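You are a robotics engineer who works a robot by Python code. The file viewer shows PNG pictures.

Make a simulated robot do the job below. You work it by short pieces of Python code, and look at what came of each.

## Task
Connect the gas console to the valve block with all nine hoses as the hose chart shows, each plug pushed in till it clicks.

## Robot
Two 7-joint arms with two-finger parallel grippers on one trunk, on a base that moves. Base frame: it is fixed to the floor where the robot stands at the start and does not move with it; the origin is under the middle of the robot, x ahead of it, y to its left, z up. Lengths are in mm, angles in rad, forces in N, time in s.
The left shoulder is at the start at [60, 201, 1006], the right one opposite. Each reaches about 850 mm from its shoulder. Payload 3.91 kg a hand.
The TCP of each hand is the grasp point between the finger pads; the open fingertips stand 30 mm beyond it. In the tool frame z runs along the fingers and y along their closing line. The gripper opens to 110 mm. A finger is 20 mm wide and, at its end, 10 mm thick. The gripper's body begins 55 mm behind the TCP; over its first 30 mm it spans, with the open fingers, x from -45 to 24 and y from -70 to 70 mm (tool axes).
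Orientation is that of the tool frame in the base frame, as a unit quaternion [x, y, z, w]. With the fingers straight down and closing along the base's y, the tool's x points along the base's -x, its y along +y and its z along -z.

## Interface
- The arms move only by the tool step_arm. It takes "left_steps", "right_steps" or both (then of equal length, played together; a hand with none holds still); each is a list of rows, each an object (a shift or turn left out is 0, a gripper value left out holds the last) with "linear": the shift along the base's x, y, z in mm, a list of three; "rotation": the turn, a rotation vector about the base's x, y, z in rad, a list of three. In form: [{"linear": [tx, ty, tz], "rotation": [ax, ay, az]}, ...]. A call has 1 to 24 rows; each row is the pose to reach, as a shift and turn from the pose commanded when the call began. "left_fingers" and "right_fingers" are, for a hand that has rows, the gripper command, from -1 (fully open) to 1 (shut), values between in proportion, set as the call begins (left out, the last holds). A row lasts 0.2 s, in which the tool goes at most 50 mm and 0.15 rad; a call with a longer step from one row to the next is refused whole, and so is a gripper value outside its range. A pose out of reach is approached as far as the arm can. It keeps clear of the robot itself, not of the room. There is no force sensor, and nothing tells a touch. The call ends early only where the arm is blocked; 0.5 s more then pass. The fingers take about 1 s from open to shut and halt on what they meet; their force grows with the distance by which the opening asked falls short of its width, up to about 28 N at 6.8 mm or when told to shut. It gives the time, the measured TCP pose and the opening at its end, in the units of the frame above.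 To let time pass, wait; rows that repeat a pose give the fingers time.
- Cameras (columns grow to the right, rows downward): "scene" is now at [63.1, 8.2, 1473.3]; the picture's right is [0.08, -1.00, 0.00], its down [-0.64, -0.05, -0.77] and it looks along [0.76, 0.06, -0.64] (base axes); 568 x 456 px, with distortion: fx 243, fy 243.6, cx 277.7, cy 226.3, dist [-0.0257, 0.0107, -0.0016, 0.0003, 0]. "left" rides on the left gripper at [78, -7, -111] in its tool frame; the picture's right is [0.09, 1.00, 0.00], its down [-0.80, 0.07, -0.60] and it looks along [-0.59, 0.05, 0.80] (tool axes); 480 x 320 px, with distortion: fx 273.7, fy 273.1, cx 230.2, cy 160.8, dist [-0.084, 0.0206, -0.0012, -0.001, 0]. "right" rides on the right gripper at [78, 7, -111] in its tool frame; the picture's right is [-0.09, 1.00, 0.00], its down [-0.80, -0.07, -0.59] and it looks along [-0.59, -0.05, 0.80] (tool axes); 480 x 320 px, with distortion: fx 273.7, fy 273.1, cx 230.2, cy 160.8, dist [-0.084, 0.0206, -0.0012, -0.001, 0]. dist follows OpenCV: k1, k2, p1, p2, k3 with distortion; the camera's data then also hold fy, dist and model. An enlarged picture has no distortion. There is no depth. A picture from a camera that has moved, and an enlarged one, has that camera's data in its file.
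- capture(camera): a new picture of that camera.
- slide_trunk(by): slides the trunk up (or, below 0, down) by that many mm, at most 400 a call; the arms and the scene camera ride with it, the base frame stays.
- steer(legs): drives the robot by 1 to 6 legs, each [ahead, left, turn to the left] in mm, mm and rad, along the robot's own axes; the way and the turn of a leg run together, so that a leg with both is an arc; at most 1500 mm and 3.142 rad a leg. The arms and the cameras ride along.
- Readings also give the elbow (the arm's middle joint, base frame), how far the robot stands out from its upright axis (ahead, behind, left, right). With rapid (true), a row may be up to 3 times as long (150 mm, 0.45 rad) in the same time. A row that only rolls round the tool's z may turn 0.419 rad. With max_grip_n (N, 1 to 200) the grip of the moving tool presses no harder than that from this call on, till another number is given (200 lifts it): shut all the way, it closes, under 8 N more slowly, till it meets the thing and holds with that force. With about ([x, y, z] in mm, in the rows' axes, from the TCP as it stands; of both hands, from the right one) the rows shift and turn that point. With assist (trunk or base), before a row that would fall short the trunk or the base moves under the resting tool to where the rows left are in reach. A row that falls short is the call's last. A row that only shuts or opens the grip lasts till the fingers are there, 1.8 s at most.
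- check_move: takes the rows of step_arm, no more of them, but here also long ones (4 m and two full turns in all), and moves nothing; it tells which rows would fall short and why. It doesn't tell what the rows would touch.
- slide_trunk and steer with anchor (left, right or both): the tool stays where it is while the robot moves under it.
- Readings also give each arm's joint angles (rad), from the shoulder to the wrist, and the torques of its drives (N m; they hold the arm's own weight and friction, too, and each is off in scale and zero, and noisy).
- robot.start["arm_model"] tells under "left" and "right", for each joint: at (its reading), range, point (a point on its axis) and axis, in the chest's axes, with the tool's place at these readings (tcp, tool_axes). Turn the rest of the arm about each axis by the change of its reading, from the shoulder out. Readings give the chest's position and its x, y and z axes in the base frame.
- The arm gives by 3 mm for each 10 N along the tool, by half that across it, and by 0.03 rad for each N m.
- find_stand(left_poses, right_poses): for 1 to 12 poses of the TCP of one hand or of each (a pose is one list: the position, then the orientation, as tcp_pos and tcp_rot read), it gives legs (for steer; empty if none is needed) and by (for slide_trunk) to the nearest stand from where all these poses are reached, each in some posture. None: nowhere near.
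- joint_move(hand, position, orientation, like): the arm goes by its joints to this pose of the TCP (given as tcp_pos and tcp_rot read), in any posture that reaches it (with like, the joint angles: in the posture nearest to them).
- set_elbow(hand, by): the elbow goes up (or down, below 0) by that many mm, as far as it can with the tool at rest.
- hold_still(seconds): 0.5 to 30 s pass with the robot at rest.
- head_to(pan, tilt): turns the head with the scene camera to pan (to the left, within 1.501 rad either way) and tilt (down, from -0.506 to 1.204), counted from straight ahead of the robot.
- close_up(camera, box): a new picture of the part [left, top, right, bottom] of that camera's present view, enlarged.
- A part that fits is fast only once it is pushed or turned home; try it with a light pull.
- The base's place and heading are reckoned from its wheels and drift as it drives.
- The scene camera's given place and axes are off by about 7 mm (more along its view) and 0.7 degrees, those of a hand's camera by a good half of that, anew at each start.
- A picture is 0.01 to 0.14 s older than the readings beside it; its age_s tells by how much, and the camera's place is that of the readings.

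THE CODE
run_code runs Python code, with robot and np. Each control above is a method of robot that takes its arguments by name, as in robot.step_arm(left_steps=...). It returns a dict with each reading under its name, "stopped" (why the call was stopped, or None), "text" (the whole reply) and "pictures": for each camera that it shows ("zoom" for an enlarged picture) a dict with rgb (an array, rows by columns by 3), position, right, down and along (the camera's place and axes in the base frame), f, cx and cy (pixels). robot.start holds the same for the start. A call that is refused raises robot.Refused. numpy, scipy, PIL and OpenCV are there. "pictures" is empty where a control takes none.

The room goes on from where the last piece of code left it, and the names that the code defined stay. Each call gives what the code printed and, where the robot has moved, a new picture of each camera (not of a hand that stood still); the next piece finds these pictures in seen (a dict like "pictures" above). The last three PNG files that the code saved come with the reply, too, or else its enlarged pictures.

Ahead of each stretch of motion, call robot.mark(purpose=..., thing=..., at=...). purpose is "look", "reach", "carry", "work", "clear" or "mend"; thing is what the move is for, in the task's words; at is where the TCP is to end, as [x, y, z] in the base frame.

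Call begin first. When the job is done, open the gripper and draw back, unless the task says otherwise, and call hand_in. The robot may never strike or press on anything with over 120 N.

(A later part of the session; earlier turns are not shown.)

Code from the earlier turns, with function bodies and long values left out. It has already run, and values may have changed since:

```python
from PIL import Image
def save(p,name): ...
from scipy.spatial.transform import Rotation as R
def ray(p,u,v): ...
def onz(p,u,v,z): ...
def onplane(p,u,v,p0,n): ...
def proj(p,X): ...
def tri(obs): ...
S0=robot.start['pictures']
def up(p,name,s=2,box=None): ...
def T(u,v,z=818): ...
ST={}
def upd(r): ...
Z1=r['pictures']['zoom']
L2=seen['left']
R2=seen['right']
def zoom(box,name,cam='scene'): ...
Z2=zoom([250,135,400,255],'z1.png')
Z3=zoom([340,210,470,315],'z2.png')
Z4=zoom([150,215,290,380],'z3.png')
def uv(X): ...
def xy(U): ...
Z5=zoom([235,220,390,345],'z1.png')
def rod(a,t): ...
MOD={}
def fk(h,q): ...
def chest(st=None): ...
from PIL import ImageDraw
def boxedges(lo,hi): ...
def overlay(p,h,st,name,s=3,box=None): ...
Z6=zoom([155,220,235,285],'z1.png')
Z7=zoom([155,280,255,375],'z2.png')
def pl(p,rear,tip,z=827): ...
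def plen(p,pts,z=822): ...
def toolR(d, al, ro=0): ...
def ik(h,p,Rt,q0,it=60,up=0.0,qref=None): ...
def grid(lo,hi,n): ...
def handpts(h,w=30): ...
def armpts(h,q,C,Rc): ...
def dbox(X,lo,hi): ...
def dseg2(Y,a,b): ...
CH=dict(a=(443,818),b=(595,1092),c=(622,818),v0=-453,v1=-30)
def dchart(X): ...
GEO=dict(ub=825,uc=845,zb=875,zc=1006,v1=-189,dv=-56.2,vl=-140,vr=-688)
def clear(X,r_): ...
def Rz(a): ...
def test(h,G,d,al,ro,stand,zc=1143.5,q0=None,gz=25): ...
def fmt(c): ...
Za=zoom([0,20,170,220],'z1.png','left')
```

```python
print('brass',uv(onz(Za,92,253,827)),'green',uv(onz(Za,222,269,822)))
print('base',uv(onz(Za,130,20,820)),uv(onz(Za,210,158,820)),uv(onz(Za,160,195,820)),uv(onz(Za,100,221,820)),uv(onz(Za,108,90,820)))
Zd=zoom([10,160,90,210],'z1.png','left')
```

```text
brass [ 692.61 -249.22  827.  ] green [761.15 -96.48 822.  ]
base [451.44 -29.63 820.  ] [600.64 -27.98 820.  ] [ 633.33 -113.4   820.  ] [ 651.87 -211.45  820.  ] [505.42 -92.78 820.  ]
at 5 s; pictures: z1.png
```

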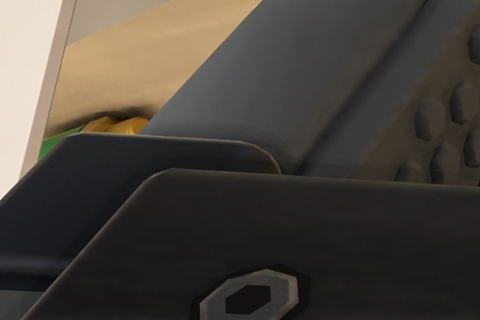

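```python
from scipy.spatial.transform import Slerp
FR=dict(th=np.radians(17.7),t=np.zeros(3))
def uv(X): return (Rz(-FR['th'])@np.array(X,float).T).T-FR['t']
def xy(U): return (Rz(FR['th'])@(np.array(U,float)+FR['t']).T).T
def Rxy(Ru): return Rz(FR['th'])@Ru
def meas(h): return np.array(ST[h+'_tcp_pos'],float),R.from_quat(ST[h+'_tcp_rot']).as_matrix()
CMD={h:meas(h) for h in('left','right')}
def resync():
    for h in CMD: CMD[h]=meas(h)
def cur(h):
    p,Rm=CMD[h]; return uv(p),Rz(-FR['th'])@Rm
def curm(h):
    p,Rm=meas(h); return uv(p),Rz(-FR['th'])@Rm
def grip(w): return float(np.clip(1-w/55,-1,1))
def dense(start,wps,blend=25):
    # polyline in pose space, corners rounded; returns arrays with a cost parameter s (1 = one full row)
    Ps=[start[0]];Rs=[start[1]]
    for p,Rm in wps:
        p0,R0=Ps[-1],Rs[-1]; rv=R.from_matrix(Rm@R0.T).as_rotvec()
        n=max(2,int(np.ceil(max(np.linalg.norm(p-p0)/2,np.linalg.norm(rv)/.006))))
        for t in np.linspace(0,1,n+1)[1:]: Ps.append(p0+(p-p0)*t); Rs.append(R.from_rotvec(rv*t).as_matrix()@R0)
    Ps=np.array(Ps); Q=R.from_matrix(np.array(Rs)).as_quat()
    for i in range(1,len(Q)):
        if Q[i]@Q[i-1]<0: Q[i]*=-1
    if len(wps)>1 and blend:
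        k=int(blend/2); P2_=Ps.copy(); Q2=Q.copy()
        for i in range(len(Ps)):
            m=min(k,i,len(Ps)-1-i); P2_[i]=Ps[i-m:i+m+1].mean(0); Q2[i]=Q[i-m:i+m+1].mean(0)
        Ps,Q=P2_,Q2
    return Ps,R.from_quat(Q)
def plan(paths,v=42,w=.13,blend=25,nmin=2):
    D={};N=nmin
    for h,wps in paths.items():
        Ps,Rs=dense(cur(h),wps,blend)
        ds=np.maximum(np.linalg.norm(np.diff(Ps,axis=0),axis=1)/v,(Rs[1:]*Rs[:-1].inv()).magnitude()/w)+1e-9
        s=np.r_[0,np.cumsum(ds)]; D[h]=(Ps,Rs,s); N=max(N,int(np.ceil(s[-1]+1.3)))
    wt=np.ones(N)
    if N>=3: wt[0]=.5; wt[-1]=.35
    if N>=6: wt[-2]=.85
    f=np.cumsum(wt)/wt.sum(); out={}
    for h,(Ps,Rs,s) in D.items():
        ss=np.clip(f*s[-1],0,s[-1]); Pp=np.stack([np.interp(ss,s,Ps[:,i]) for i in range(3)],1); Rr=Slerp(s,Rs)(ss).as_matrix()
        out[h]=list(zip(Pp,Rr))
    return out
def torows(h,seq):
    p0,R0=CMD[h]
    return [{'linear':[float(a) for a in xy(p)-p0],'rotation':[float(a) for a in R.from_matrix(Rxy(Rm)@R0.T).as_rotvec()]} for p,Rm in seq]
LOG=[]
def run(pl,fing=None,**kw):
    N=len(next(iter(pl.values()))); i=0; r=None
    nch=int(np.ceil(N/24)); step=int(np.ceil(N/nch))
    while i<N:
        a=dict(kw)
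        for h,seq in pl.items():
            a[h+'_steps']=torows(h,seq[i:i+step])
            if fing and h in fing and i==0: a[h+'_fingers']=fing[h]
        r=upd(robot.step_arm(**a))
        for h,seq in pl.items():
            p,Rm=seq[min(i+step,N)-1]; CMD[h]=(xy(p),Rxy(Rm))
        if r['stopped']:
            print('STOPPED',r['stopped']); print(r['text']); resync(); break
        i+=step
    for h in pl:
        pm,Rm=curm(h); pc,Rc=cur(h)
        print(h,'tcp',pm,'err',pm-pc,np.degrees(R.from_matrix(Rm@Rc.T).as_rotvec()),'w',ST[h+'_grip_width'],'q',np.array(ST[h+'_joint angles']),'t',ST['clock'])
    return r
def chest_uv():
    c,Rc=chest(); return uv(c),Rz(-FR['th'])@Rc
def stand():
    x,y,a=ST['robot x, y, heading']; return np.r_[uv([x,y,0])[:2],np.degrees(a-FR['th'])]
def drive(u,v,hd=0):
    x,y,a=ST['robot x, y, heading']; tg=xy([u,v,0]); d=(Rz(-a)@(tg-np.array([x,y,tg[2]])))[:2]; ph=np.radians(hd)+FR['th']-a
    M=np.eye(2) if abs(ph)<1e-4 else np.array([[np.sin(ph),-(1-np.cos(ph))],[1-np.cos(ph),np.sin(ph)]])/ph
    l=np.linalg.solve(M,d); r=upd(robot.steer(legs=[[float(l[0]),float(l[1]),float(ph)]])); resync(); print('drive',r['stopped'],stand(),ST['clock']); return r
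def from_stand(pose,st_to):
    # pose wanted after the base is at st_to -> the pose to take now
    s=stand(); Rd=Rz(np.radians(s[2]-st_to[2])); p,Rm=pose
    return Rd@(p-np.array([st_to[0],st_to[1],0]))+np.array([s[0],s[1],0]),Rd@Rm
def gpose(G,d,al,ro=0,gz=25):
    Rt=toolR(d,al,ro); return np.array(G,float)-gz*Rt[:,2],Rt
def dirv(deg): return np.array([np.cos(np.radians(deg)),np.sin(np.radians(deg)),0])
S1=(190,-430,0)
d=dirv(57); hov=gpose(np.array([677,-575,827])-d*130+[0,0,190],d,33)
pr=from_stand(hov,S1); print(pr[0],cur('right')[0])
pL=(cur('left')[0]+uv([-100,0,0]),cur('left')[1])
pl=plan({'right':[pr],'left':[pL]})
print(len(pl['right']))
print(robot.check_move(right_steps=torows('right',pl['right']),left_steps=torows('left',pl['left']))['text'])
```

```text
[ 307.88 -375.44 1037.97] [ 227.27 -469.31 1138.  ]
11
every row is in reach
at 5 s; pictures: scene
```

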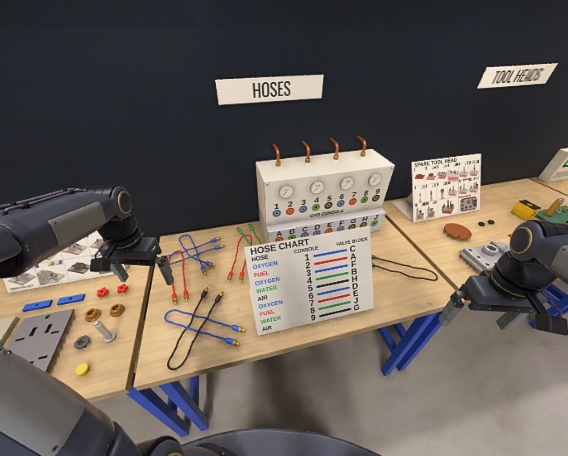

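```python
robot.mark(purpose='reach',thing='black air hose, first plug',at=list(map(float,xy([677,-575,848]))))
r=run(pl,fing={'right':grip(38),'left':grip(38)})
r=drive(*S1); print(r['text'])
```

```text
right tcp [ 307.87 -374.64 1040.1 ] err [-0.01  0.8   2.13] [ 0.13 -0.12 -0.06] w 38.1 q [ 0.26  0.24 -0.18  2.07  0.5   0.67 -1.84] t 8.7
left tcp [ 418.75  258.63 1141.2 ] err [-1.08  0.56  2.1 ] [ 0.03  0.11 -0.11] w 37.6 q [ 0.26 -0.07 -0.07  1.93 -0.36  1.19 -0.22] t 8.7
drive None [ 199.81 -431.37    0.35] 11.9
clock: 11.9
left_tcp_pos: [510.2, 104.6, 1140.4]
left_tcp_rot: [-0.156, 0.988, 0.0, -0.001]
left_grip_width: 37.6
left_joint angles: [0.264, -0.073, -0.073, 1.93, -0.363, 1.189, -0.218]
left_joint torques: [-1.2, -4.52, 2.57, -5.42, 0.13, -0.07, 0.07]
left_elbow: [259.0, -44.7, 1462.7]
right_tcp_pos: [789.9, -474.4, 1040.0]
right_tcp_rot: [-0.582, 0.761, 0.175, 0.226]
right_grip_width: 38.1
right_joint angles: [0.253, 0.241, -0.176, 2.073, 0.496, 0.667, -1.836]
right_joint torques: [-3.73, -6.6, 1.7, -4.74, 0.55, 0.21, -0.06]
right_elbow: [556.2, -625.4, 1441.3]
trunk travel left (down, up): [-587.0, 3.0]
robot x, y, heading: [321.5, -350.2, 0.315]
stands out: [449.0, 287.0, 429.0, 421.0]
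chest position: [323.7, -349.1, 1143.4]
chest axes: [[0.9513, 0.3084, -0.0012], [-0.3084, 0.9513, 0.0001], [0.0012, 0.0003, 1.0]]
head pan, tilt: [0.08, 0.698]
at 12 s; pictures: scene, right, left
```

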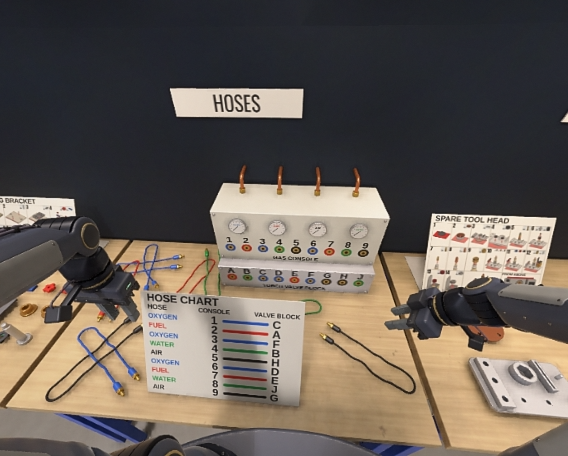

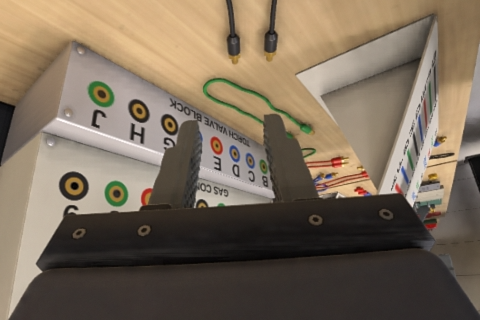

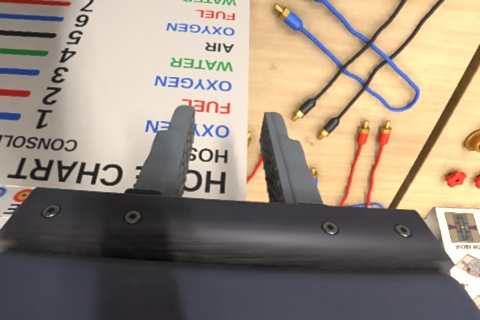

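```python
P3=seen['scene']; R3=seen['right']; L3=seen['left']; ST3=dict(ST)
Z10=zoom([215,205,385,305],'z1.png')
Z11=zoom([45,40,215,215],'z2.png','right')
Z12=zoom([270,0,460,215],'z3.png','right')
```

```text
at 12 s; pictures: z1.png, z2.png, z3.png
```

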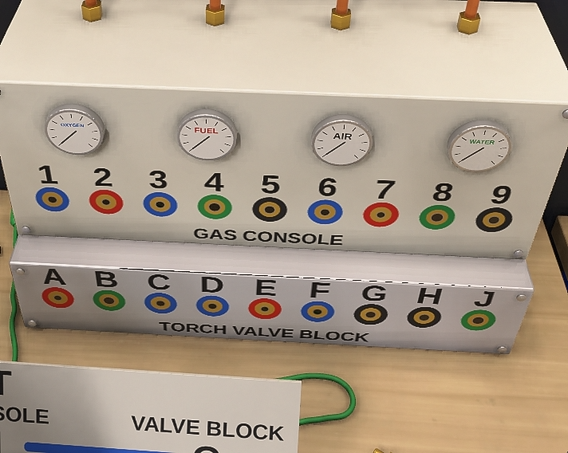

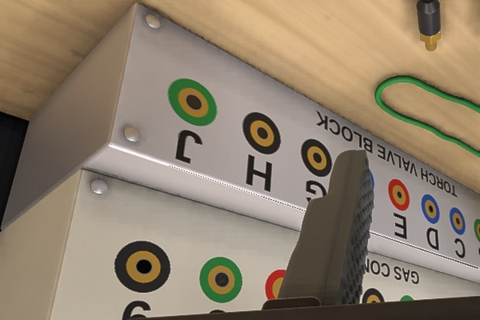

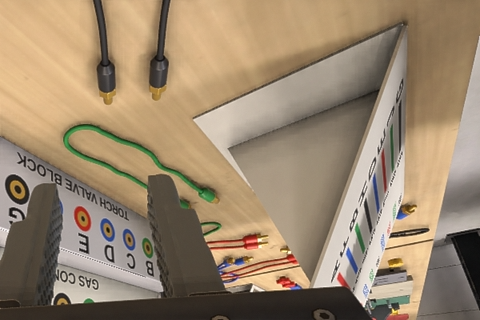

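```python
for n,o in dict(J=[(Z10,478,320),(Z11,192,102)],H=[(Z10,424,317),(Z11,261,133)],G=[(Z10,370,315),(Z11,318,158)],E=[(Z10,264,308),(Z11,398,194)],D=[(Z10,212,306),(Z11,430,209)],C=[(Z10,160,303),(Z11,457,221)],
  s9=[(Z10,493,220),(Z11,142,266)],s8=[(Z10,436,217),(Z11,221,279)],blkBR=[(Z10,511,355),(Z11,136,2)],blkTR=[(Z10,532,289),(Z11,110,146)]).items():
    X,e=tri(o); print(n,uv(X),np.round(e,1))
Z13=zoom([290,290,425,410],'z1.png')
Z14=zoom([135,280,315,415],'z2.png')
Z15=zoom([20,90,260,250],'z3.png','left')
```

```text
J [ 818.09 -664.7   895.4 ] [1.1 1.1]
H [ 819.77 -608.38  893.1 ] [0.3 0.3]
G [ 819.34 -550.85  891.73] [0.4 0.4]
E [ 824.17 -435.95  886.53] [1.4 1.4]
D [ 823.38 -378.6   886.35] [2.5 2.5]
C [ 824.12 -320.36  884.93] [2.8 2.8]
s9 [ 862.08 -663.17 1002.47] [2.9 2.9]
s8 [ 862.83 -606.05 1001.44] [2.4 2.4]
blkBR [ 812.33 -710.23  846.13] [0.5 0.5]
blkTR [ 820.18 -707.61  947.63] [2.7 2.7]
at 12 s; pictures: z1.png, z2.png, z3.png
```

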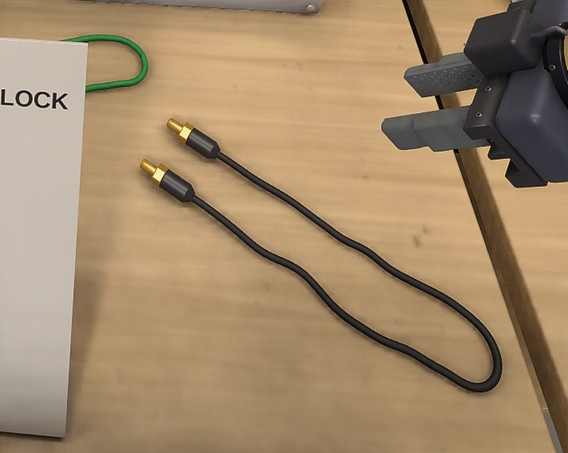

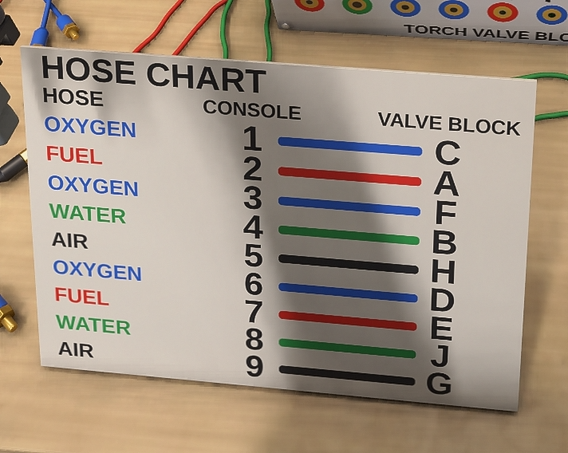

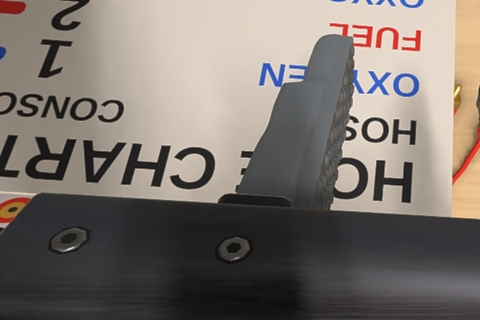

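```python
from scipy.optimize import least_squares
from scipy.ndimage import map_coordinates, gaussian_filter
def sample(p,X):
    q=np.atleast_2d(proj(p,X.reshape(-1,3))); im=p['rgb'].astype(float)
    out=np.stack([map_coordinates(im[...,c],[q[:,1],q[:,0]],order=1,mode='constant',cval=np.nan) for c in range(3)],-1)
    return out.reshape(X.shape[:-1]+(3,))
def rectify(p,C,e1,e2,half=25,res=.25):
    a=np.arange(-half,half+1e-6,res); A,B=np.meshgrid(a,a)
    return sample(p,C+A[...,None]*e1+B[...,None]*e2)
RAD=dict(ring=17.5,brass=10.5,hole=4.5)
def findsock(p,C,th=None,rad=None,win=(4,2,1.2),dbg=False):
    # C: rough centre in the base frame on the panel's plane. Fits the ring's outer edge and the brass edge.
    th=FR['th'] if th is None else th; rad=rad or RAD
    e1=Rz(th)@[0,-1,0]; e2=np.array([0,0,-1.]); c=np.zeros(2); ang=np.linspace(0,2*np.pi,90,endpoint=False); sc_=1.
    for wn in win:
        pts=[];rr=[];ww=[]
        for key in('ring','brass'):
            rs=rad[key]*sc_+np.arange(-wn-1,wn+1.01,.1)
            A=c[0]+np.cos(ang)[:,None]*rs; B=c[1]+np.sin(ang)[:,None]*rs
            I=sample(p,C+A[...,None]*e1+B[...,None]*e2); I=gaussian_filter(I,(0,3,0)); g=np.gradient(I,axis=1)
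            if key=='ring': s=np.minimum(np.minimum(g[...,0],g[...,1]),g[...,2])*.5+g.sum(-1)/3
            else: s=-(g[...,0]+g[...,1]-1.2*g[...,2])/2
            s=np.nan_to_num(s[:,10:-10],nan=-1); k=s.argmax(1); m=s.max(1); ok=(m>.35*np.percentile(m,70))&(k>0)&(k<s.shape[1]-1)&(m>.4)
            for i in np.where(ok)[0]: pts.append([A[i,k[i]+10],B[i,k[i]+10]]); rr.append(0 if key=='ring' else 1)
        pts=np.array(pts); rr=np.array(rr)
        if len(pts)<25: return None
        f=lambda x: np.r_[np.linalg.norm(pts-x[:2],axis=1)-np.where(rr==0,rad['ring']*x[2],rad['brass']*x[3]),(x[2]-x[3])*30,(x[2]-1)*10]
        s=least_squares(f,[*c,sc_,sc_],loss='cauchy',f_scale=.35); c=s.x[:2]; sc_=s.x[2]
    res=s.fun[:-2]; inl=np.abs(res)<.5
    X=C+c[0]*e1+c[1]*e2
    return dict(X=X,px=proj(p,X),n=int(inl.sum()),rms=float(np.sqrt(np.mean(res[inl]**2))) if inl.any() else 9,r=(rad['ring']*s.x[2],rad['brass']*s.x[3]),pts=C+pts[inl,:1]*e1+pts[inl,1:]*e2,rr=rr[inl])
eu=Rz(FR['th'])@[1,0,0]
ims=[]
for p,(a,b),u0 in((Z11,(192,102),820),(Z11,(261,133),820),(Z11,(142,266),862),(Z10,(478,320),820),(Z10,(380,215),862),(Z10,(160,303),820)):
    C=onplane(p,a,b,xy([u0,0,0]),eu); ims.append(np.nan_to_num(rectify(p,C,Rz(FR['th'])@[0,-1,0],np.array([0,0,-1.]))))
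    s=findsock(p,C); print(s and (s['px'],s['n'],s['rms'],s['r']))
Image.fromarray(np.hstack(ims).astype(np.uint8)).save('a.png')
```

```text
(array([193.09, 101.96]), 180, 0.1167136033726908, (np.float64(17.11633445218854), np.float64(10.556662502356241)))
(array([261.84, 132.87]), 180, 0.14422749799284232, (np.float64(17.036304300250002), np.float64(10.57019493894804)))
(array([143.28, 266.15]), 180, 0.1047153717618645, (np.float64(17.331083606736104), np.float64(10.70864561390082)))
(array([477.69, 319.71]), 171, 0.2146234497051462, (np.float64(17.885758374416707), np.float64(10.920465705540934)))
(array([380.36, 214.24]), 171, 0.2225881174059976, (np.float64(18.047208191682365), np.float64(11.107867226103926)))
(array([160.09, 302.72]), 160, 0.22801942254682414, (np.float64(18.144409132734026), np.float64(11.030772861938269)))
at 12 s; pictures: a.png
```

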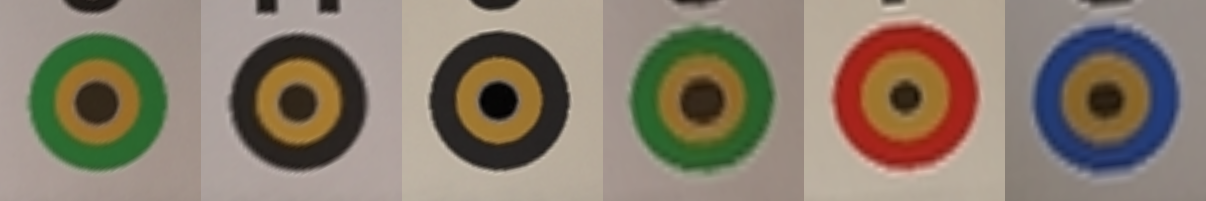

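```python
def toolpose(st,h): return np.array(st[h+'_tcp_pos'],float),R.from_quat(st[h+'_tcp_rot']).as_matrix()
def draw(p,name,s,pts=(),lines=(),box=None,rot=False):
    im=Image.fromarray(p['rgb']).resize((int(p['rgb'].shape[1]*s),int(p['rgb'].shape[0]*s)),Image.BICUBIC); d=ImageDraw.Draw(im)
    for a,b,col in lines: d.line([tuple((proj(p,a)+.5)*s),tuple((proj(p,b)+.5)*s)],fill=col)
    for X,col in pts:
        x,y=(proj(p,X)+.5)*s; d.line([x-5,y,x+5,y],fill=col); d.line([x,y-5,x,y+5],fill=col)
    if box: im=im.crop([int(b*s) for b in box])
    if rot: im=im.rotate(180)
    if name: im.save(name)
    return im
def fingerlines(st,h,w=None):
    tp,Rt=toolpose(st,h); w=(w or st[h+'_grip_width'])/2
    return [(tp+Rt@a,tp+Rt@b,'yellow') for a,b in boxedges([-10,w,0],[10,w+10,30])+boxedges([-10,-w-10,0],[10,-w,30])]
ZfR=zoom([160,100,310,200],'t.png','right'); ZfL=zoom([155,95,305,195],'t.png','left')
draw(ZfR,'a.png',2.5,lines=fingerlines(ST,'right')); draw(ZfL,'b.png',2.5,lines=fingerlines(ST,'left'))
Zh=zoom([375,280,455,345],'t.png'); draw(Zh,'c.png',2,lines=fingerlines(ST,'right'))
for h,p in(('right',R3),('left',L3)):
    tp,Rt=toolpose(ST,h); print(Rt.T@(p['position']-tp),(Rt.T@np.stack([p['right'],p['down'],p['along']],1)).T.round(4).tolist())
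```

```text
[  77.74    6.97 -113.05] [[-0.0886, 0.9961, 0.0024], [-0.8022, -0.07, -0.5929], [-0.5904, -0.0544, 0.8052]]
[  79.12   -7.63 -110.85] [[0.0866, 0.9962, -0.0007], [-0.8022, 0.0692, -0.5931], [-0.5907, 0.0519, 0.8053]]
at 12 s; pictures: b.png, t.png, c.png
```

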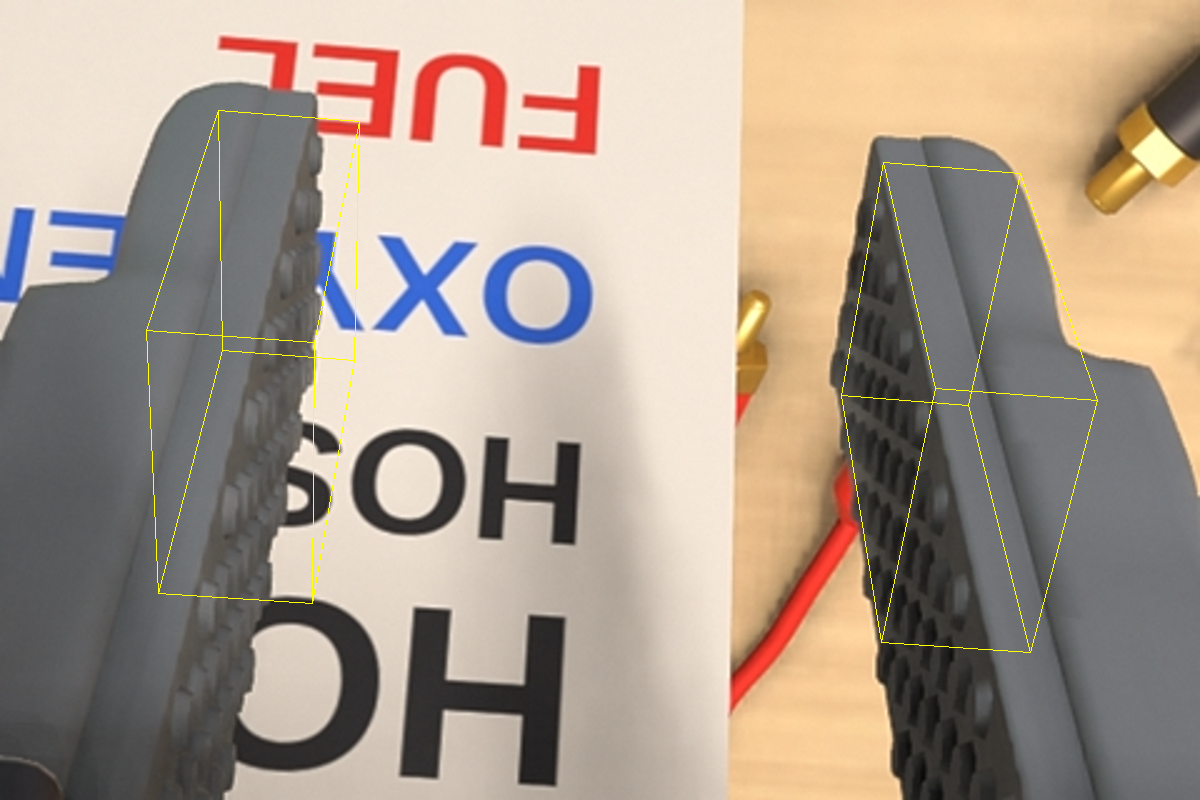

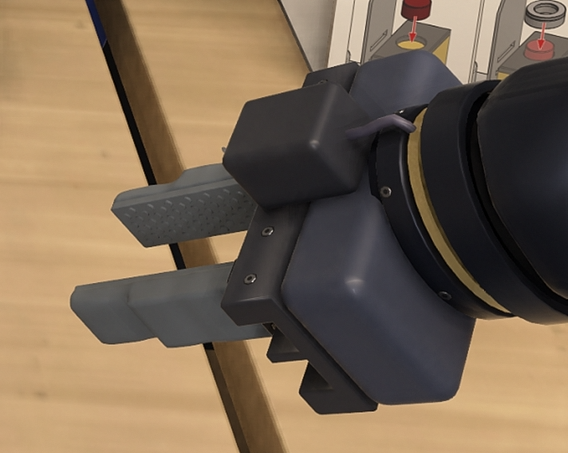

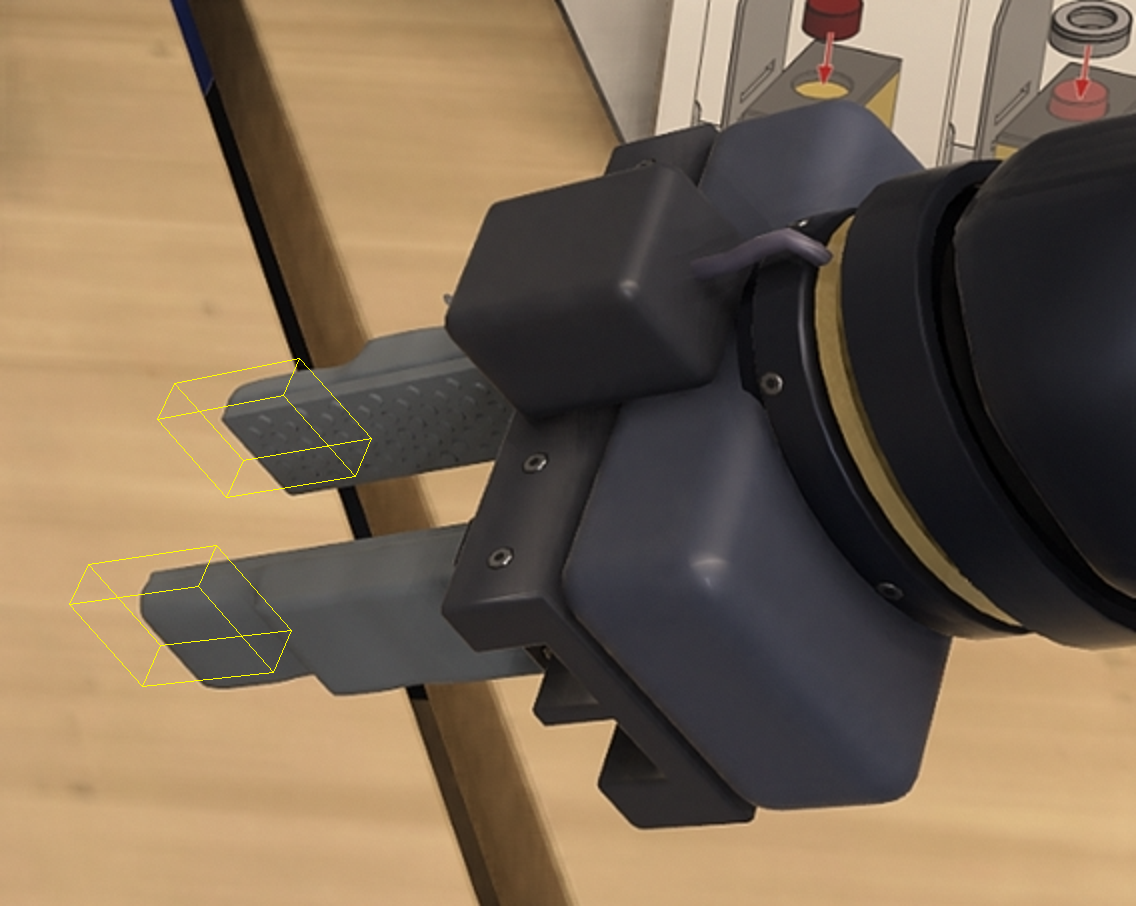

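```python
def camR(p): return R.from_matrix(np.stack([p['right'],p['down'],p['along']],1)).as_matrix()
st2={'left_tcp_pos':[421.5,373.5,1139.1],'left_tcp_rot':[0,1,0,-.001],'right_tcp_pos':[359.2,-378.0,1138.0],'right_tcp_rot':[.001,1,0,-.001]}
for h,L in(('right',[(S0['right'],robot.start),(R2,st2),(R3,ST3),(Z11,ST3),(ZfR,ST3)]),('left',[(S0['left'],robot.start),(L2,st2),(L3,ST3),(ZfL,ST3)])):
    for p,st in L:
        tp,Rt=toolpose(st,h); print(h,Rt.T@(p['position']-tp),np.degrees(R.from_matrix(Rt.T@camR(p)).as_rotvec()))
r=robot.capture(camera='right'); print(r.keys()); print(r['text']); print(r['pictures']['right']['position'],R3['position'],ST['right_tcp_rot'],ST['right_joint angles'])
draw(ZfR,'a.png',2.5,lines=fingerlines(ST,'right'))
```

```text
right [  79.64    8.24 -111.44] [-27.7  -30.19  91.39]
right [  79.44    6.74 -113.74] [-27.64 -30.06  91.34]
right [  77.74    6.97 -113.05] [-27.4  -30.16  91.51]
right [  77.74    6.97 -113.05] [-27.4  -30.16  91.51]
right [  77.74    6.97 -113.05] [-27.4  -30.16  91.51]
left [  79.62   -6.7  -111.04] [-29.45 -26.94  81.8 ]
left [  79.52   -6.3  -110.44] [-29.43 -26.92  81.79]
left [  79.12   -7.63 -110.85] [-29.39 -26.89  81.95]
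left [  79.12   -7.63 -110.85] [-29.39 -26.89  81.95]
dict_keys(['stopped', 'text', 'taken', 'pictures'])
taken
[ 750.2 -595.2 1092. ] [ 750.2 -595.2 1092. ] [-0.582, 0.761, 0.175, 0.226] [0.253, 0.241, -0.176, 2.073, 0.496, 0.667, -1.836]
at 12 s; pictures: a.png
```

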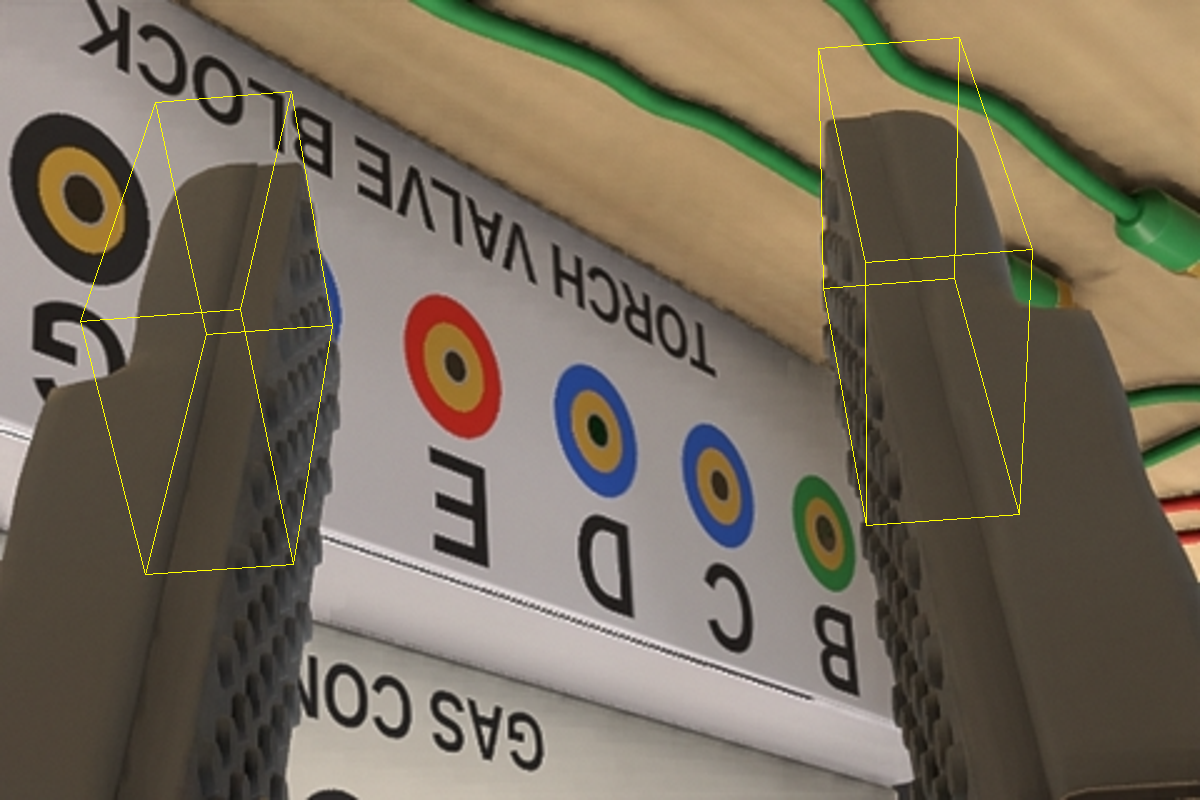

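```python
def crops(items,name,half=16,s=10):
    ims=[]
    for p,(u,v) in items:
        u,v=int(round(u)),int(round(v))
        im=Image.fromarray(p['rgb']).crop((u-half,v-half,u+half+1,v+half+1)).resize(((2*half+1)*s,)*2,Image.BICUBIC)
        a=np.array(im).astype(float); a=(255*(a/255)**.7).astype(np.uint8); im=Image.fromarray(a); d=ImageDraw.Draw(im); c=(half+.5)*s
        d.line([c-14,c,c-4,c],fill='cyan'); d.line([c+4,c,c+14,c],fill='cyan'); d.line([c,c-14,c,c-4],fill='cyan'); d.line([c,c+4,c,c+14],fill='cyan'); d.text((2,2),f'{u},{v}',fill='magenta')
        ims.append(np.array(im))
    while len(ims)%4: ims.append(np.zeros_like(ims[0]))
    Image.fromarray(np.vstack([np.hstack(ims[i:i+4]) for i in range(0,len(ims),4)])).save(name)
crops([(S0['left'],(129,102)),(S0['left'],(328,117)),(S0['right'],(139,125)),(S0['right'],(324,110))]+[(L3,x) for x in((51,211),(133,217),(330,228),(403,231))]+[(R3,x) for x in((79,233),(144,231),(316,219),(385,214))],'a.png')
```

```text
at 12 s; pictures: a.png
```

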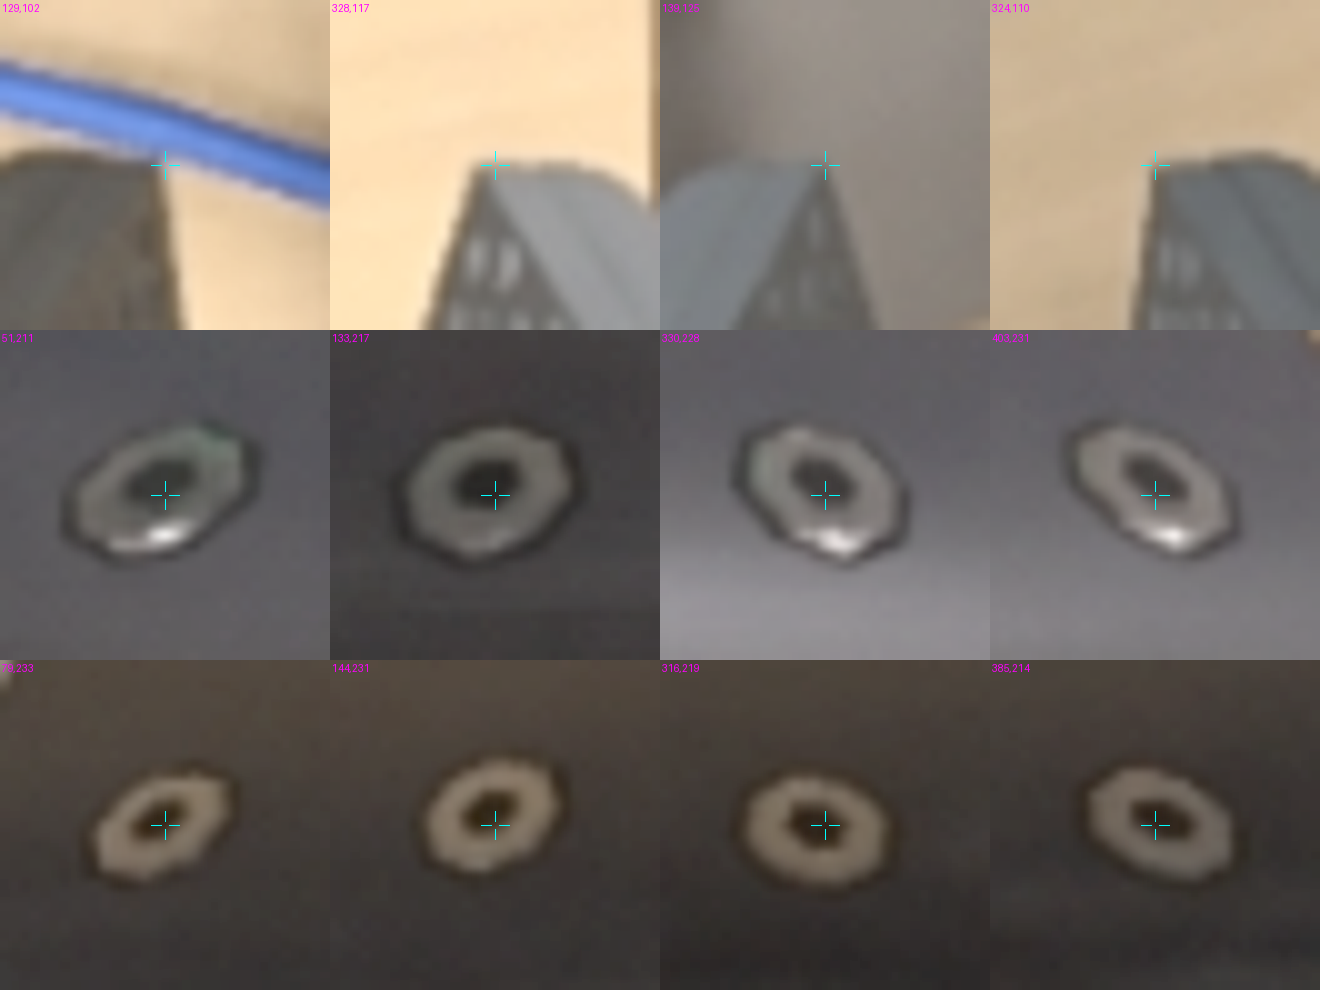

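```python
NOM={}
for h,L in(('right',[(S0['right'],robot.start),(R2,st2),(R3,ST3)]),('left',[(S0['left'],robot.start),(L2,st2),(L3,ST3)])):
    NOM[h]=(np.array([78,7 if h=='right' else -7,-111.]),R.from_matrix([toolpose(st,h)[1].T@camR(p) for p,st in L]).mean().as_matrix())
def nrm(p,u,v):
    o,d=ray(p,u,v); c=np.linalg.solve(np.stack([p['right'],p['down'],p['along']],1),d); return c[:2]/c[2]
OBS=[] # dict(cam,stand,pos,Rc,key,n,sig)
def addobs(p,cam,stand,key,px,sig=1.,view=None):
    OBS.append(dict(cam=cam,stand=stand,pos=np.array(p['position'],float),Rc=camR(p),key=key,n=nrm(p,*px),sig=sig/p['f'],view=(cam,)+tuple(np.round(p['position'],1))))
def addsock(p,cam,stand,row,col,px=None,u0=None,C=None,sig=.4,minn=100):
    if C is None: C=onplane(p,*px,xy([u0,0,0]),Rz(FR['th'])@[1,0,0])
    s=findsock(p,C)
    if s is None or s['n']<minn: print('miss',row,col,s and s['n']); return
    addobs(p,cam,stand,(row,col),s['px'],sig)
for i,px in enumerate([(100,295),(151,288),(200,280),(248,273),(296,266),(341,258),(386,251),(431,245),(474,238)]): addsock(Z2,'scene',0,'c',i+1,px,850)
for i,px in zip(range(5,10),[(297,361),(341,353),(384,346),(427,339),(468,332)]): addsock(Z2,'scene',0,'b',i,px,815)
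addsock(Z1,'scene',0,'c',1,(150,13),850)
for i,px in enumerate([(52,200),(106,202),(160,205),(214,207),(269,209),(324,212),(380,215),(436,217),(493,220)]): addsock(Z10,'scene',1,'c',i+1,px,850)
for i,px in enumerate([(58,297),(109,300),(160,303),(212,306),(264,308),(317,312),(370,315),(424,317),(478,320)]): addsock(Z10,'scene',1,'b',i+1,px,815)
for row,col,px in[('b',9,(192,102)),('b',8,(261,133)),('c',9,(142,266)),('c',8,(221,279))]: addsock(Z11,'right',1,row,col,px,820 if row=='b' else 862)
for col,px in[(7,(82,198)),(5,(454,366)),(4,(596,431)),(3,(718,485)),(2,(824,533))]: addsock(ZfR,'right',1,'b',col,np.array(px)/2.5,820,sig=.6)
for key,L in dict(cTL=[(Z1,0,(31,97)),(Z5,0,(37,97)),(Z14,1,(22,46))],cTR=[(Z1,0,(486,33)),(Z5,0,(489,22)),(Z14,1,(537,80))],
   cBL=[(Z1,0,(81,429)),(Z5,0,(86,417)),(Z14,1,(42,366))],cBR=[(Z1,0,(501,338)),(Z5,0,(506,319)),(Z14,1,(518,410))],
   p_bl1=[(Z7,0,(474,239))],p_bl2=[(Z7,0,(450,303))],p_k1=[(Z13,1,(169,122))],p_k2=[(Z13,1,(142,163))],t_blk=[(Z10,1,(511,355))],p_bk1=[(Z7,0,(298,35))],p_bk2=[(Z7,0,(369,55))],p_r1=[(Z7,0,(146,113))],p_r2=[(Z7,0,(200,99))]).items():
    for p,s_,px in L: addobs(p,'scene',s_,key,px,1.5)
for key,p,cam,s_,px,sg in[('cBL',Za,'left',0,(130,20),2),('cBR',Z12,'right',1,(406,24),2),('cBR',R2,'right',0,(287,146),1.5),('p_k1',Z12,'right',1,(108,103),1.5),('p_k2',Z12,'right',1,(157,99),1.5),('t_blk',Z11,'right',1,(136,2),2),
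   ('p_bl1',S0['left'],'left',0,(22,71),1.5),('p_bl2',S0['left'],'left',0,(17,26),1.5),('p_bl1',S0['right'],'right',0,(433,118),1.5),('p_bl2',S0['right'],'right',0,(452,81),1.5),('p_bl1',Za,'left',0,(178,39),1.5),
   ('p_bk1',Za,'left',0,(360,196),1.5),('p_bk2',Za,'left',0,(307,181),1.5),('p_r1',Za,'left',0,(449,140),1.5),('p_r2',Za,'left',0,(414,150),1.5),
   ('p_bk1',L3,'left',1,(319,138),1.5),('p_bk2',L3,'left',1,(294,119),1.5),('p_r1',L3,'left',1,(388,122),1.5),('p_r2',L3,'left',1,(367,122),1.5),('p_bl1',L3,'left',1,(276,6),1.5)]:
    addobs(p,cam,s_,key,px,sg)
TOBS=[('left',S0['left'],('f',-55),(128.3,101.3)),('left',S0['left'],('f',55),(326.5,116.8)),('right',S0['right'],('f',-55),(139,124.8)),('right',S0['right'],('f',55),(324,110.3)),
 ('left',ZfL,('f',-19),(317/2.5-.3,94/2.5-.3)),('left',ZfL,('f',19),(876/2.5-.3,138/2.5-.3)),('right',ZfR,('f',-19),(298/2.5-.3,162/2.5-.3)),('right',ZfR,('f',19),(826/2.5-.3,122/2.5-.3)),
 ('left',L3,('s',-2),(50.5,209.9)),('left',L3,('s',-1),(132.3,215.9)),('left',L3,('s',1),(329.8,226.7)),('left',L3,('s',2),(403,229.5)),
 ('right',R3,('s',-2),(78.4,232.5)),('right',R3,('s',-1),(143.5,229.9)),('right',R3,('s',1),(315.3,219.1)),('right',R3,('s',2),(385.7,213.4))]
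TOBS=[(h,k,nrm(p,*px),(.5 if p['f']<300 else 1.5)/p['f']) for h,p,k,px in TOBS]
XOBS=[('right',R3,Zh,[-10,-19.5,30],(222/2,416/2)),('right',R3,Zh,[10,-19.5,30],(290/2,494/2))]
def tool_from_cam(h,p):
    Rt=camR(p)@NOM[h][1].T; return np.array(p['position'])-Rt@NOM[h][0],Rt
PAR={}
def setp(k,v,sig=None,mu=None):
    if k not in PAR: PAR[k]=dict(v=np.atleast_1d(np.array(v,float)),sig=None if sig is None else np.atleast_1d(np.array(sig,float)),mu=np.atleast_1d(np.array(v if mu is None else mu,float)))
setp('m_scene',np.zeros(6),[.009]*3+[6,6,9]); setp('m_left',np.zeros(6),[.005]*3+[4,4,5]); setp('m_right',np.zeros(6),[.005]*3+[4,4,5])
setp('th',np.radians(17.7)); setp('panel',[820,860,885,1002,-200,-200,-57]); setp('ztab',818); setp('rplug',8.3,.5); setp('stud',.5,.5); setp('screw',[24,27,50,-60],[1,20,20,10])
def point(key,P):
    if isinstance(key,tuple):
        g=P['panel']; b=key[0]=='b'
        return Rz(P['th'][0])@np.array([g[0] if b else g[1],(g[4] if b else g[5])+g[6]*(key[1]-1),g[2] if b else g[3]])
    X=P[key]
    if key.startswith('p_'): return np.r_[X[:2],P['ztab']+P['rplug']]
    if key.startswith('t_'): return np.r_[X[:2],P['ztab']]
    return X
STP={1:np.array(ST['robot x, y, heading'][:2]+[0.])}
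def campose(o,P):
    m=P['m_'+o['cam']]; e=P[('v',o['view'])]
    pos=o['pos']+o['Rc']@m[3:]+e[3:]; Rc=o['Rc']@R.from_rotvec(m[:3]+e[:3]).as_matrix()
    if o['stand']:
        s=P[('st',o['stand'])]; c=STP[o['stand']]; pos=Rz(s[2])@(pos-c)+c+[s[0],s[1],0]; Rc=Rz(s[2])@Rc
    return pos,Rc
def resid(P,lab=None):
    r=[];cache={}
    for o in OBS:
        if o['view'] not in cache: cache[o['view']]=campose(o,P)
        pos,Rc=cache[o['view']]; c=Rc.T@(point(o['key'],P)-pos); r.append((c[:2]/c[2]-o['n'])/o['sig'])
        if lab is not None: lab.append((o['cam'],o['stand'],o['key'],r[-1]))
    for h,k,n,sg in TOBS:
        m=P['m_'+h]; pos=NOM[h][0]+NOM[h][1]@m[3:]; Rc=NOM[h][1]@R.from_rotvec(m[:3]).as_matrix(); s=P['screw']
        X=np.array([10,k[1]+np.sign(k[1])*P['stud'][0],30]) if k[0]=='f' else np.array([s[0],np.sign(k[1])*s[abs(k[1])],s[3]])
        c=Rc.T@(X-pos); r.append((c[:2]/c[2]-n)/sg)
        if lab is not None: lab.append((h,'tool',k,r[-1]))
    for h,ph,ps,X,px in XOBS:
        tp,Rt=tool_from_cam(h,ph); m=P['m_scene']; Rc=camR(ps); pos=ps['position']+Rc@m[3:]; Rc=Rc@R.from_rotvec(m[:3]).as_matrix()
        c=Rc.T@(tp+Rt@X-pos); r.append((c[:2]/c[2]-nrm(ps,*px))/.002)
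        if lab is not None: lab.append((h,'x',X,r[-1]))
    return r
def solve(show=True,thr=2):
    for o in OBS:
        setp(('v',o['view']),np.zeros(6),[.001]*3+[.6]*3)
        if o['stand']: setp(('st',o['stand']),np.zeros(3),[15,15,.02])
        k=o['key']
        if not isinstance(k,tuple) and k not in PAR:
            z=827 if k[:2] in('p_','t_','cB') else 1090; d=o['Rc']@np.r_[o['n'],1]; X=o['pos']+d*(z-o['pos'][2])/d[2]; setp(k,X[:2] if k[:2] in('p_','t_') else X)
    ks=list(PAR); ix=np.cumsum([0]+[len(PAR[k]['v']) for k in ks])
    unp=lambda x:{k:x[ix[i]:ix[i+1]] for i,k in enumerate(ks)}
    def f(x):
        P=unp(x); return np.concatenate(resid(P)+[(P[k]-PAR[k]['mu'])/PAR[k]['sig'] for k in ks if PAR[k]['sig'] is not None])
    s=least_squares(f,np.concatenate([PAR[k]['v'] for k in ks]),x_scale='jac',loss='soft_l1',f_scale=2,max_nfev=25)
    P=unp(s.x); sd=unp(np.sqrt(np.diag(np.linalg.pinv(s.jac.T@s.jac))))
    for k in ks: PAR[k]['v']=P[k].copy()
    if show:
        print('cost',s.cost,len(s.fun))
        for k in ks:
            if isinstance(k,str) and k.startswith('m_'): print(k,np.degrees(P[k][:3]),P[k][3:],'sd',np.degrees(sd[k][:3]),sd[k][3:])
            elif k=='th': print('th',np.degrees(P[k]),np.degrees(sd[k]))
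            elif isinstance(k,str) and k[0]=='c': print(k,Rz(-P['th'][0])@P[k],sd[k])
            elif k[0]=='st': print(k,P[k][:2],np.degrees(P[k][2]))
            elif isinstance(k,str) and k[:2]!='p_': print(k,P[k],sd[k])
        lab=[]; resid(P,lab)
        for l in lab:
            if np.abs(l[3]).max()>thr: print(l)
    return P
import time; t0=time.time(); P=solve(); print(time.time()-t0)
```

```text
cost 13.332736065606436 283
m_scene [0.29 0.07 0.46] [-7.21  2.66  5.52] sd [0.16 0.14 0.09] [2.04 2.33 1.45]
m_left [ 0.1  -0.1   0.15] [1.55 0.54 2.06] sd [0.14 0.12 0.08] [0.25 0.37 0.7 ]
m_right [0.06 0.3  0.18] [-1.95 -2.78 -8.51] sd [0.11 0.1  0.08] [0.23 0.34 0.76]
th [18.26] [0.15]
panel [ 823.67  864.06  879.35  994.66 -195.8  -195.78  -58.22] [1.63 1.64 1.06 0.94 1.65 1.64 0.12]
ztab [821.76] [1.25]
rplug [8.24] [0.49]
stud [0.83] [0.2]
screw [ 23.55  25.29  46.07 -63.51] [0.87 0.42 0.76 0.85]
('st', 1) [-4.41  5.8 ] 0.04510868540159783
cTL [ 602.86  -31.51 1085.4 ] [1.85 1.43 1.93]
cTR [ 598.52 -452.2  1085.5 ] [2.5  1.4  2.24]
cBL [451.06 -29.89 824.33] [1.24 1.12 2.1 ]
cBR [ 447.02 -451.05  824.98] [1.51 1.16 1.71]
t_blk [1003.33 -416.54] [2.45 1.96]
16.297775268554688
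at 12 s; pictures: none, as the robot has not moved
```

```python
def setframe(k):
    th_=PAR['th']['v'][0]; s=PAR[('st',k)]['v']; c=STP[k]
    FR['th']=th_-s[2]; FR['t']=-Rz(-th_)@(c+np.array([s[0],s[1],0])-Rz(s[2])@c)
setframe(1)
def fix(p,cam):
    # picture with corrected mount, expressed in the table frame
    m=PAR['m_'+cam]['v']; Rc=camR(p); q=dict(p); q['position']=uv(p['position']+Rc@m[3:]); Rc=Rz(-FR['th'])@Rc@R.from_rotvec(m[:3]).as_matrix()
    q['right'],q['down'],q['along']=Rc.T; q['raw']=p; q['cam']=cam; return q
def sock(row,col):
    g=PAR['panel']['v']; b=row=='b'; return np.array([g[0] if b else g[1],(g[4] if b else g[5])+g[6]*(col-1),g[2] if b else g[3]])
def ZT(): return PAR['ztab']['v'][0]
def look(cam,X,half=45,name=None):
    # enlarged picture round the table-frame point X (half: mm)
    p=fix(robot.capture(camera=cam)['pictures'][cam],cam); c=proj(p,X); dist=np.linalg.norm(np.array(X)-p['position']); H,W=p['rgb'].shape[:2]
    hh=min(half/dist*p['f'],H/2-1); hw=min(hh*W/H,W/2-1); cx=np.clip(c[0],hw,W-hw); cy=np.clip(c[1],hh,H-hh)
    z=robot.close_up(camera=cam,box=[int(cx-hw),int(cy-hh),int(cx+hw),int(cy+hh)])['pictures']['zoom']; z=fix(z,cam)
    if name: save(z,name)
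    return z
def pl(p,rear,tip):
    z=ZT()+8.3; a=onz(p,*rear,z); b=onz(p,*tip,z); d=b-a
    return a,b,np.linalg.norm(d),np.degrees(np.arctan2(d[1],d[0]))
print(pl(fix(Z13,'scene'),(219,155),(169,122)),pl(fix(Z13,'scene'),(192,198),(142,163)))
print(pl(fix(Z12,'right'),(105,63),(108,103)),pl(fix(Z12,'right'),(160,57),(157,99)))
f12=fix(Z12,'right'); print('baseplate',onz(f12,193,119,ZT()+2),'gusset foot',onz(f12,228,149,ZT()+3))
g=onz(f12,228,149,ZT()+3); print([onplane(f12,a,b,g,[0,1,0]) for a,b in((307,280),(378,92))])
Zp=look('scene',[672,-570,830],50,'a.png'); up(Zp,'a.png',2)
print(stand(),tool_from_cam('right',R3)[0],ST['right_tcp_pos'])
```

```text
(array([ 661.1 , -585.92,  830.06]), array([ 689.29, -544.4 ,  830.06]), np.float64(50.18621652784475), np.float64(55.82453998613529)) (array([ 621.41, -558.05,  830.06]), array([ 649.2 , -517.39,  830.06]), np.float64(49.25434688985102), np.float64(55.65518595168926))
(array([ 662.61, -586.26,  830.06]), array([ 691.03, -543.41,  830.06]), np.float64(51.42223046072465), np.float64(56.44866385437942)) (array([ 622.  , -560.29,  830.06]), array([ 650.35, -515.61,  830.06]), np.float64(52.91443726956345), np.float64(57.600335661820395))
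baseplate [ 638.78 -453.72  823.76] gusset foot [ 629.62 -369.39  824.76]
[array([ 578.58, -369.39, 1006.03]), array([ 471.33, -369.39,  827.4 ])]
[ 193.24 -426.4    -0.16] [ 789.99 -475.48 1041.63] [789.9, -474.4, 1040.0]
at 12 s; pictures: a.png
```

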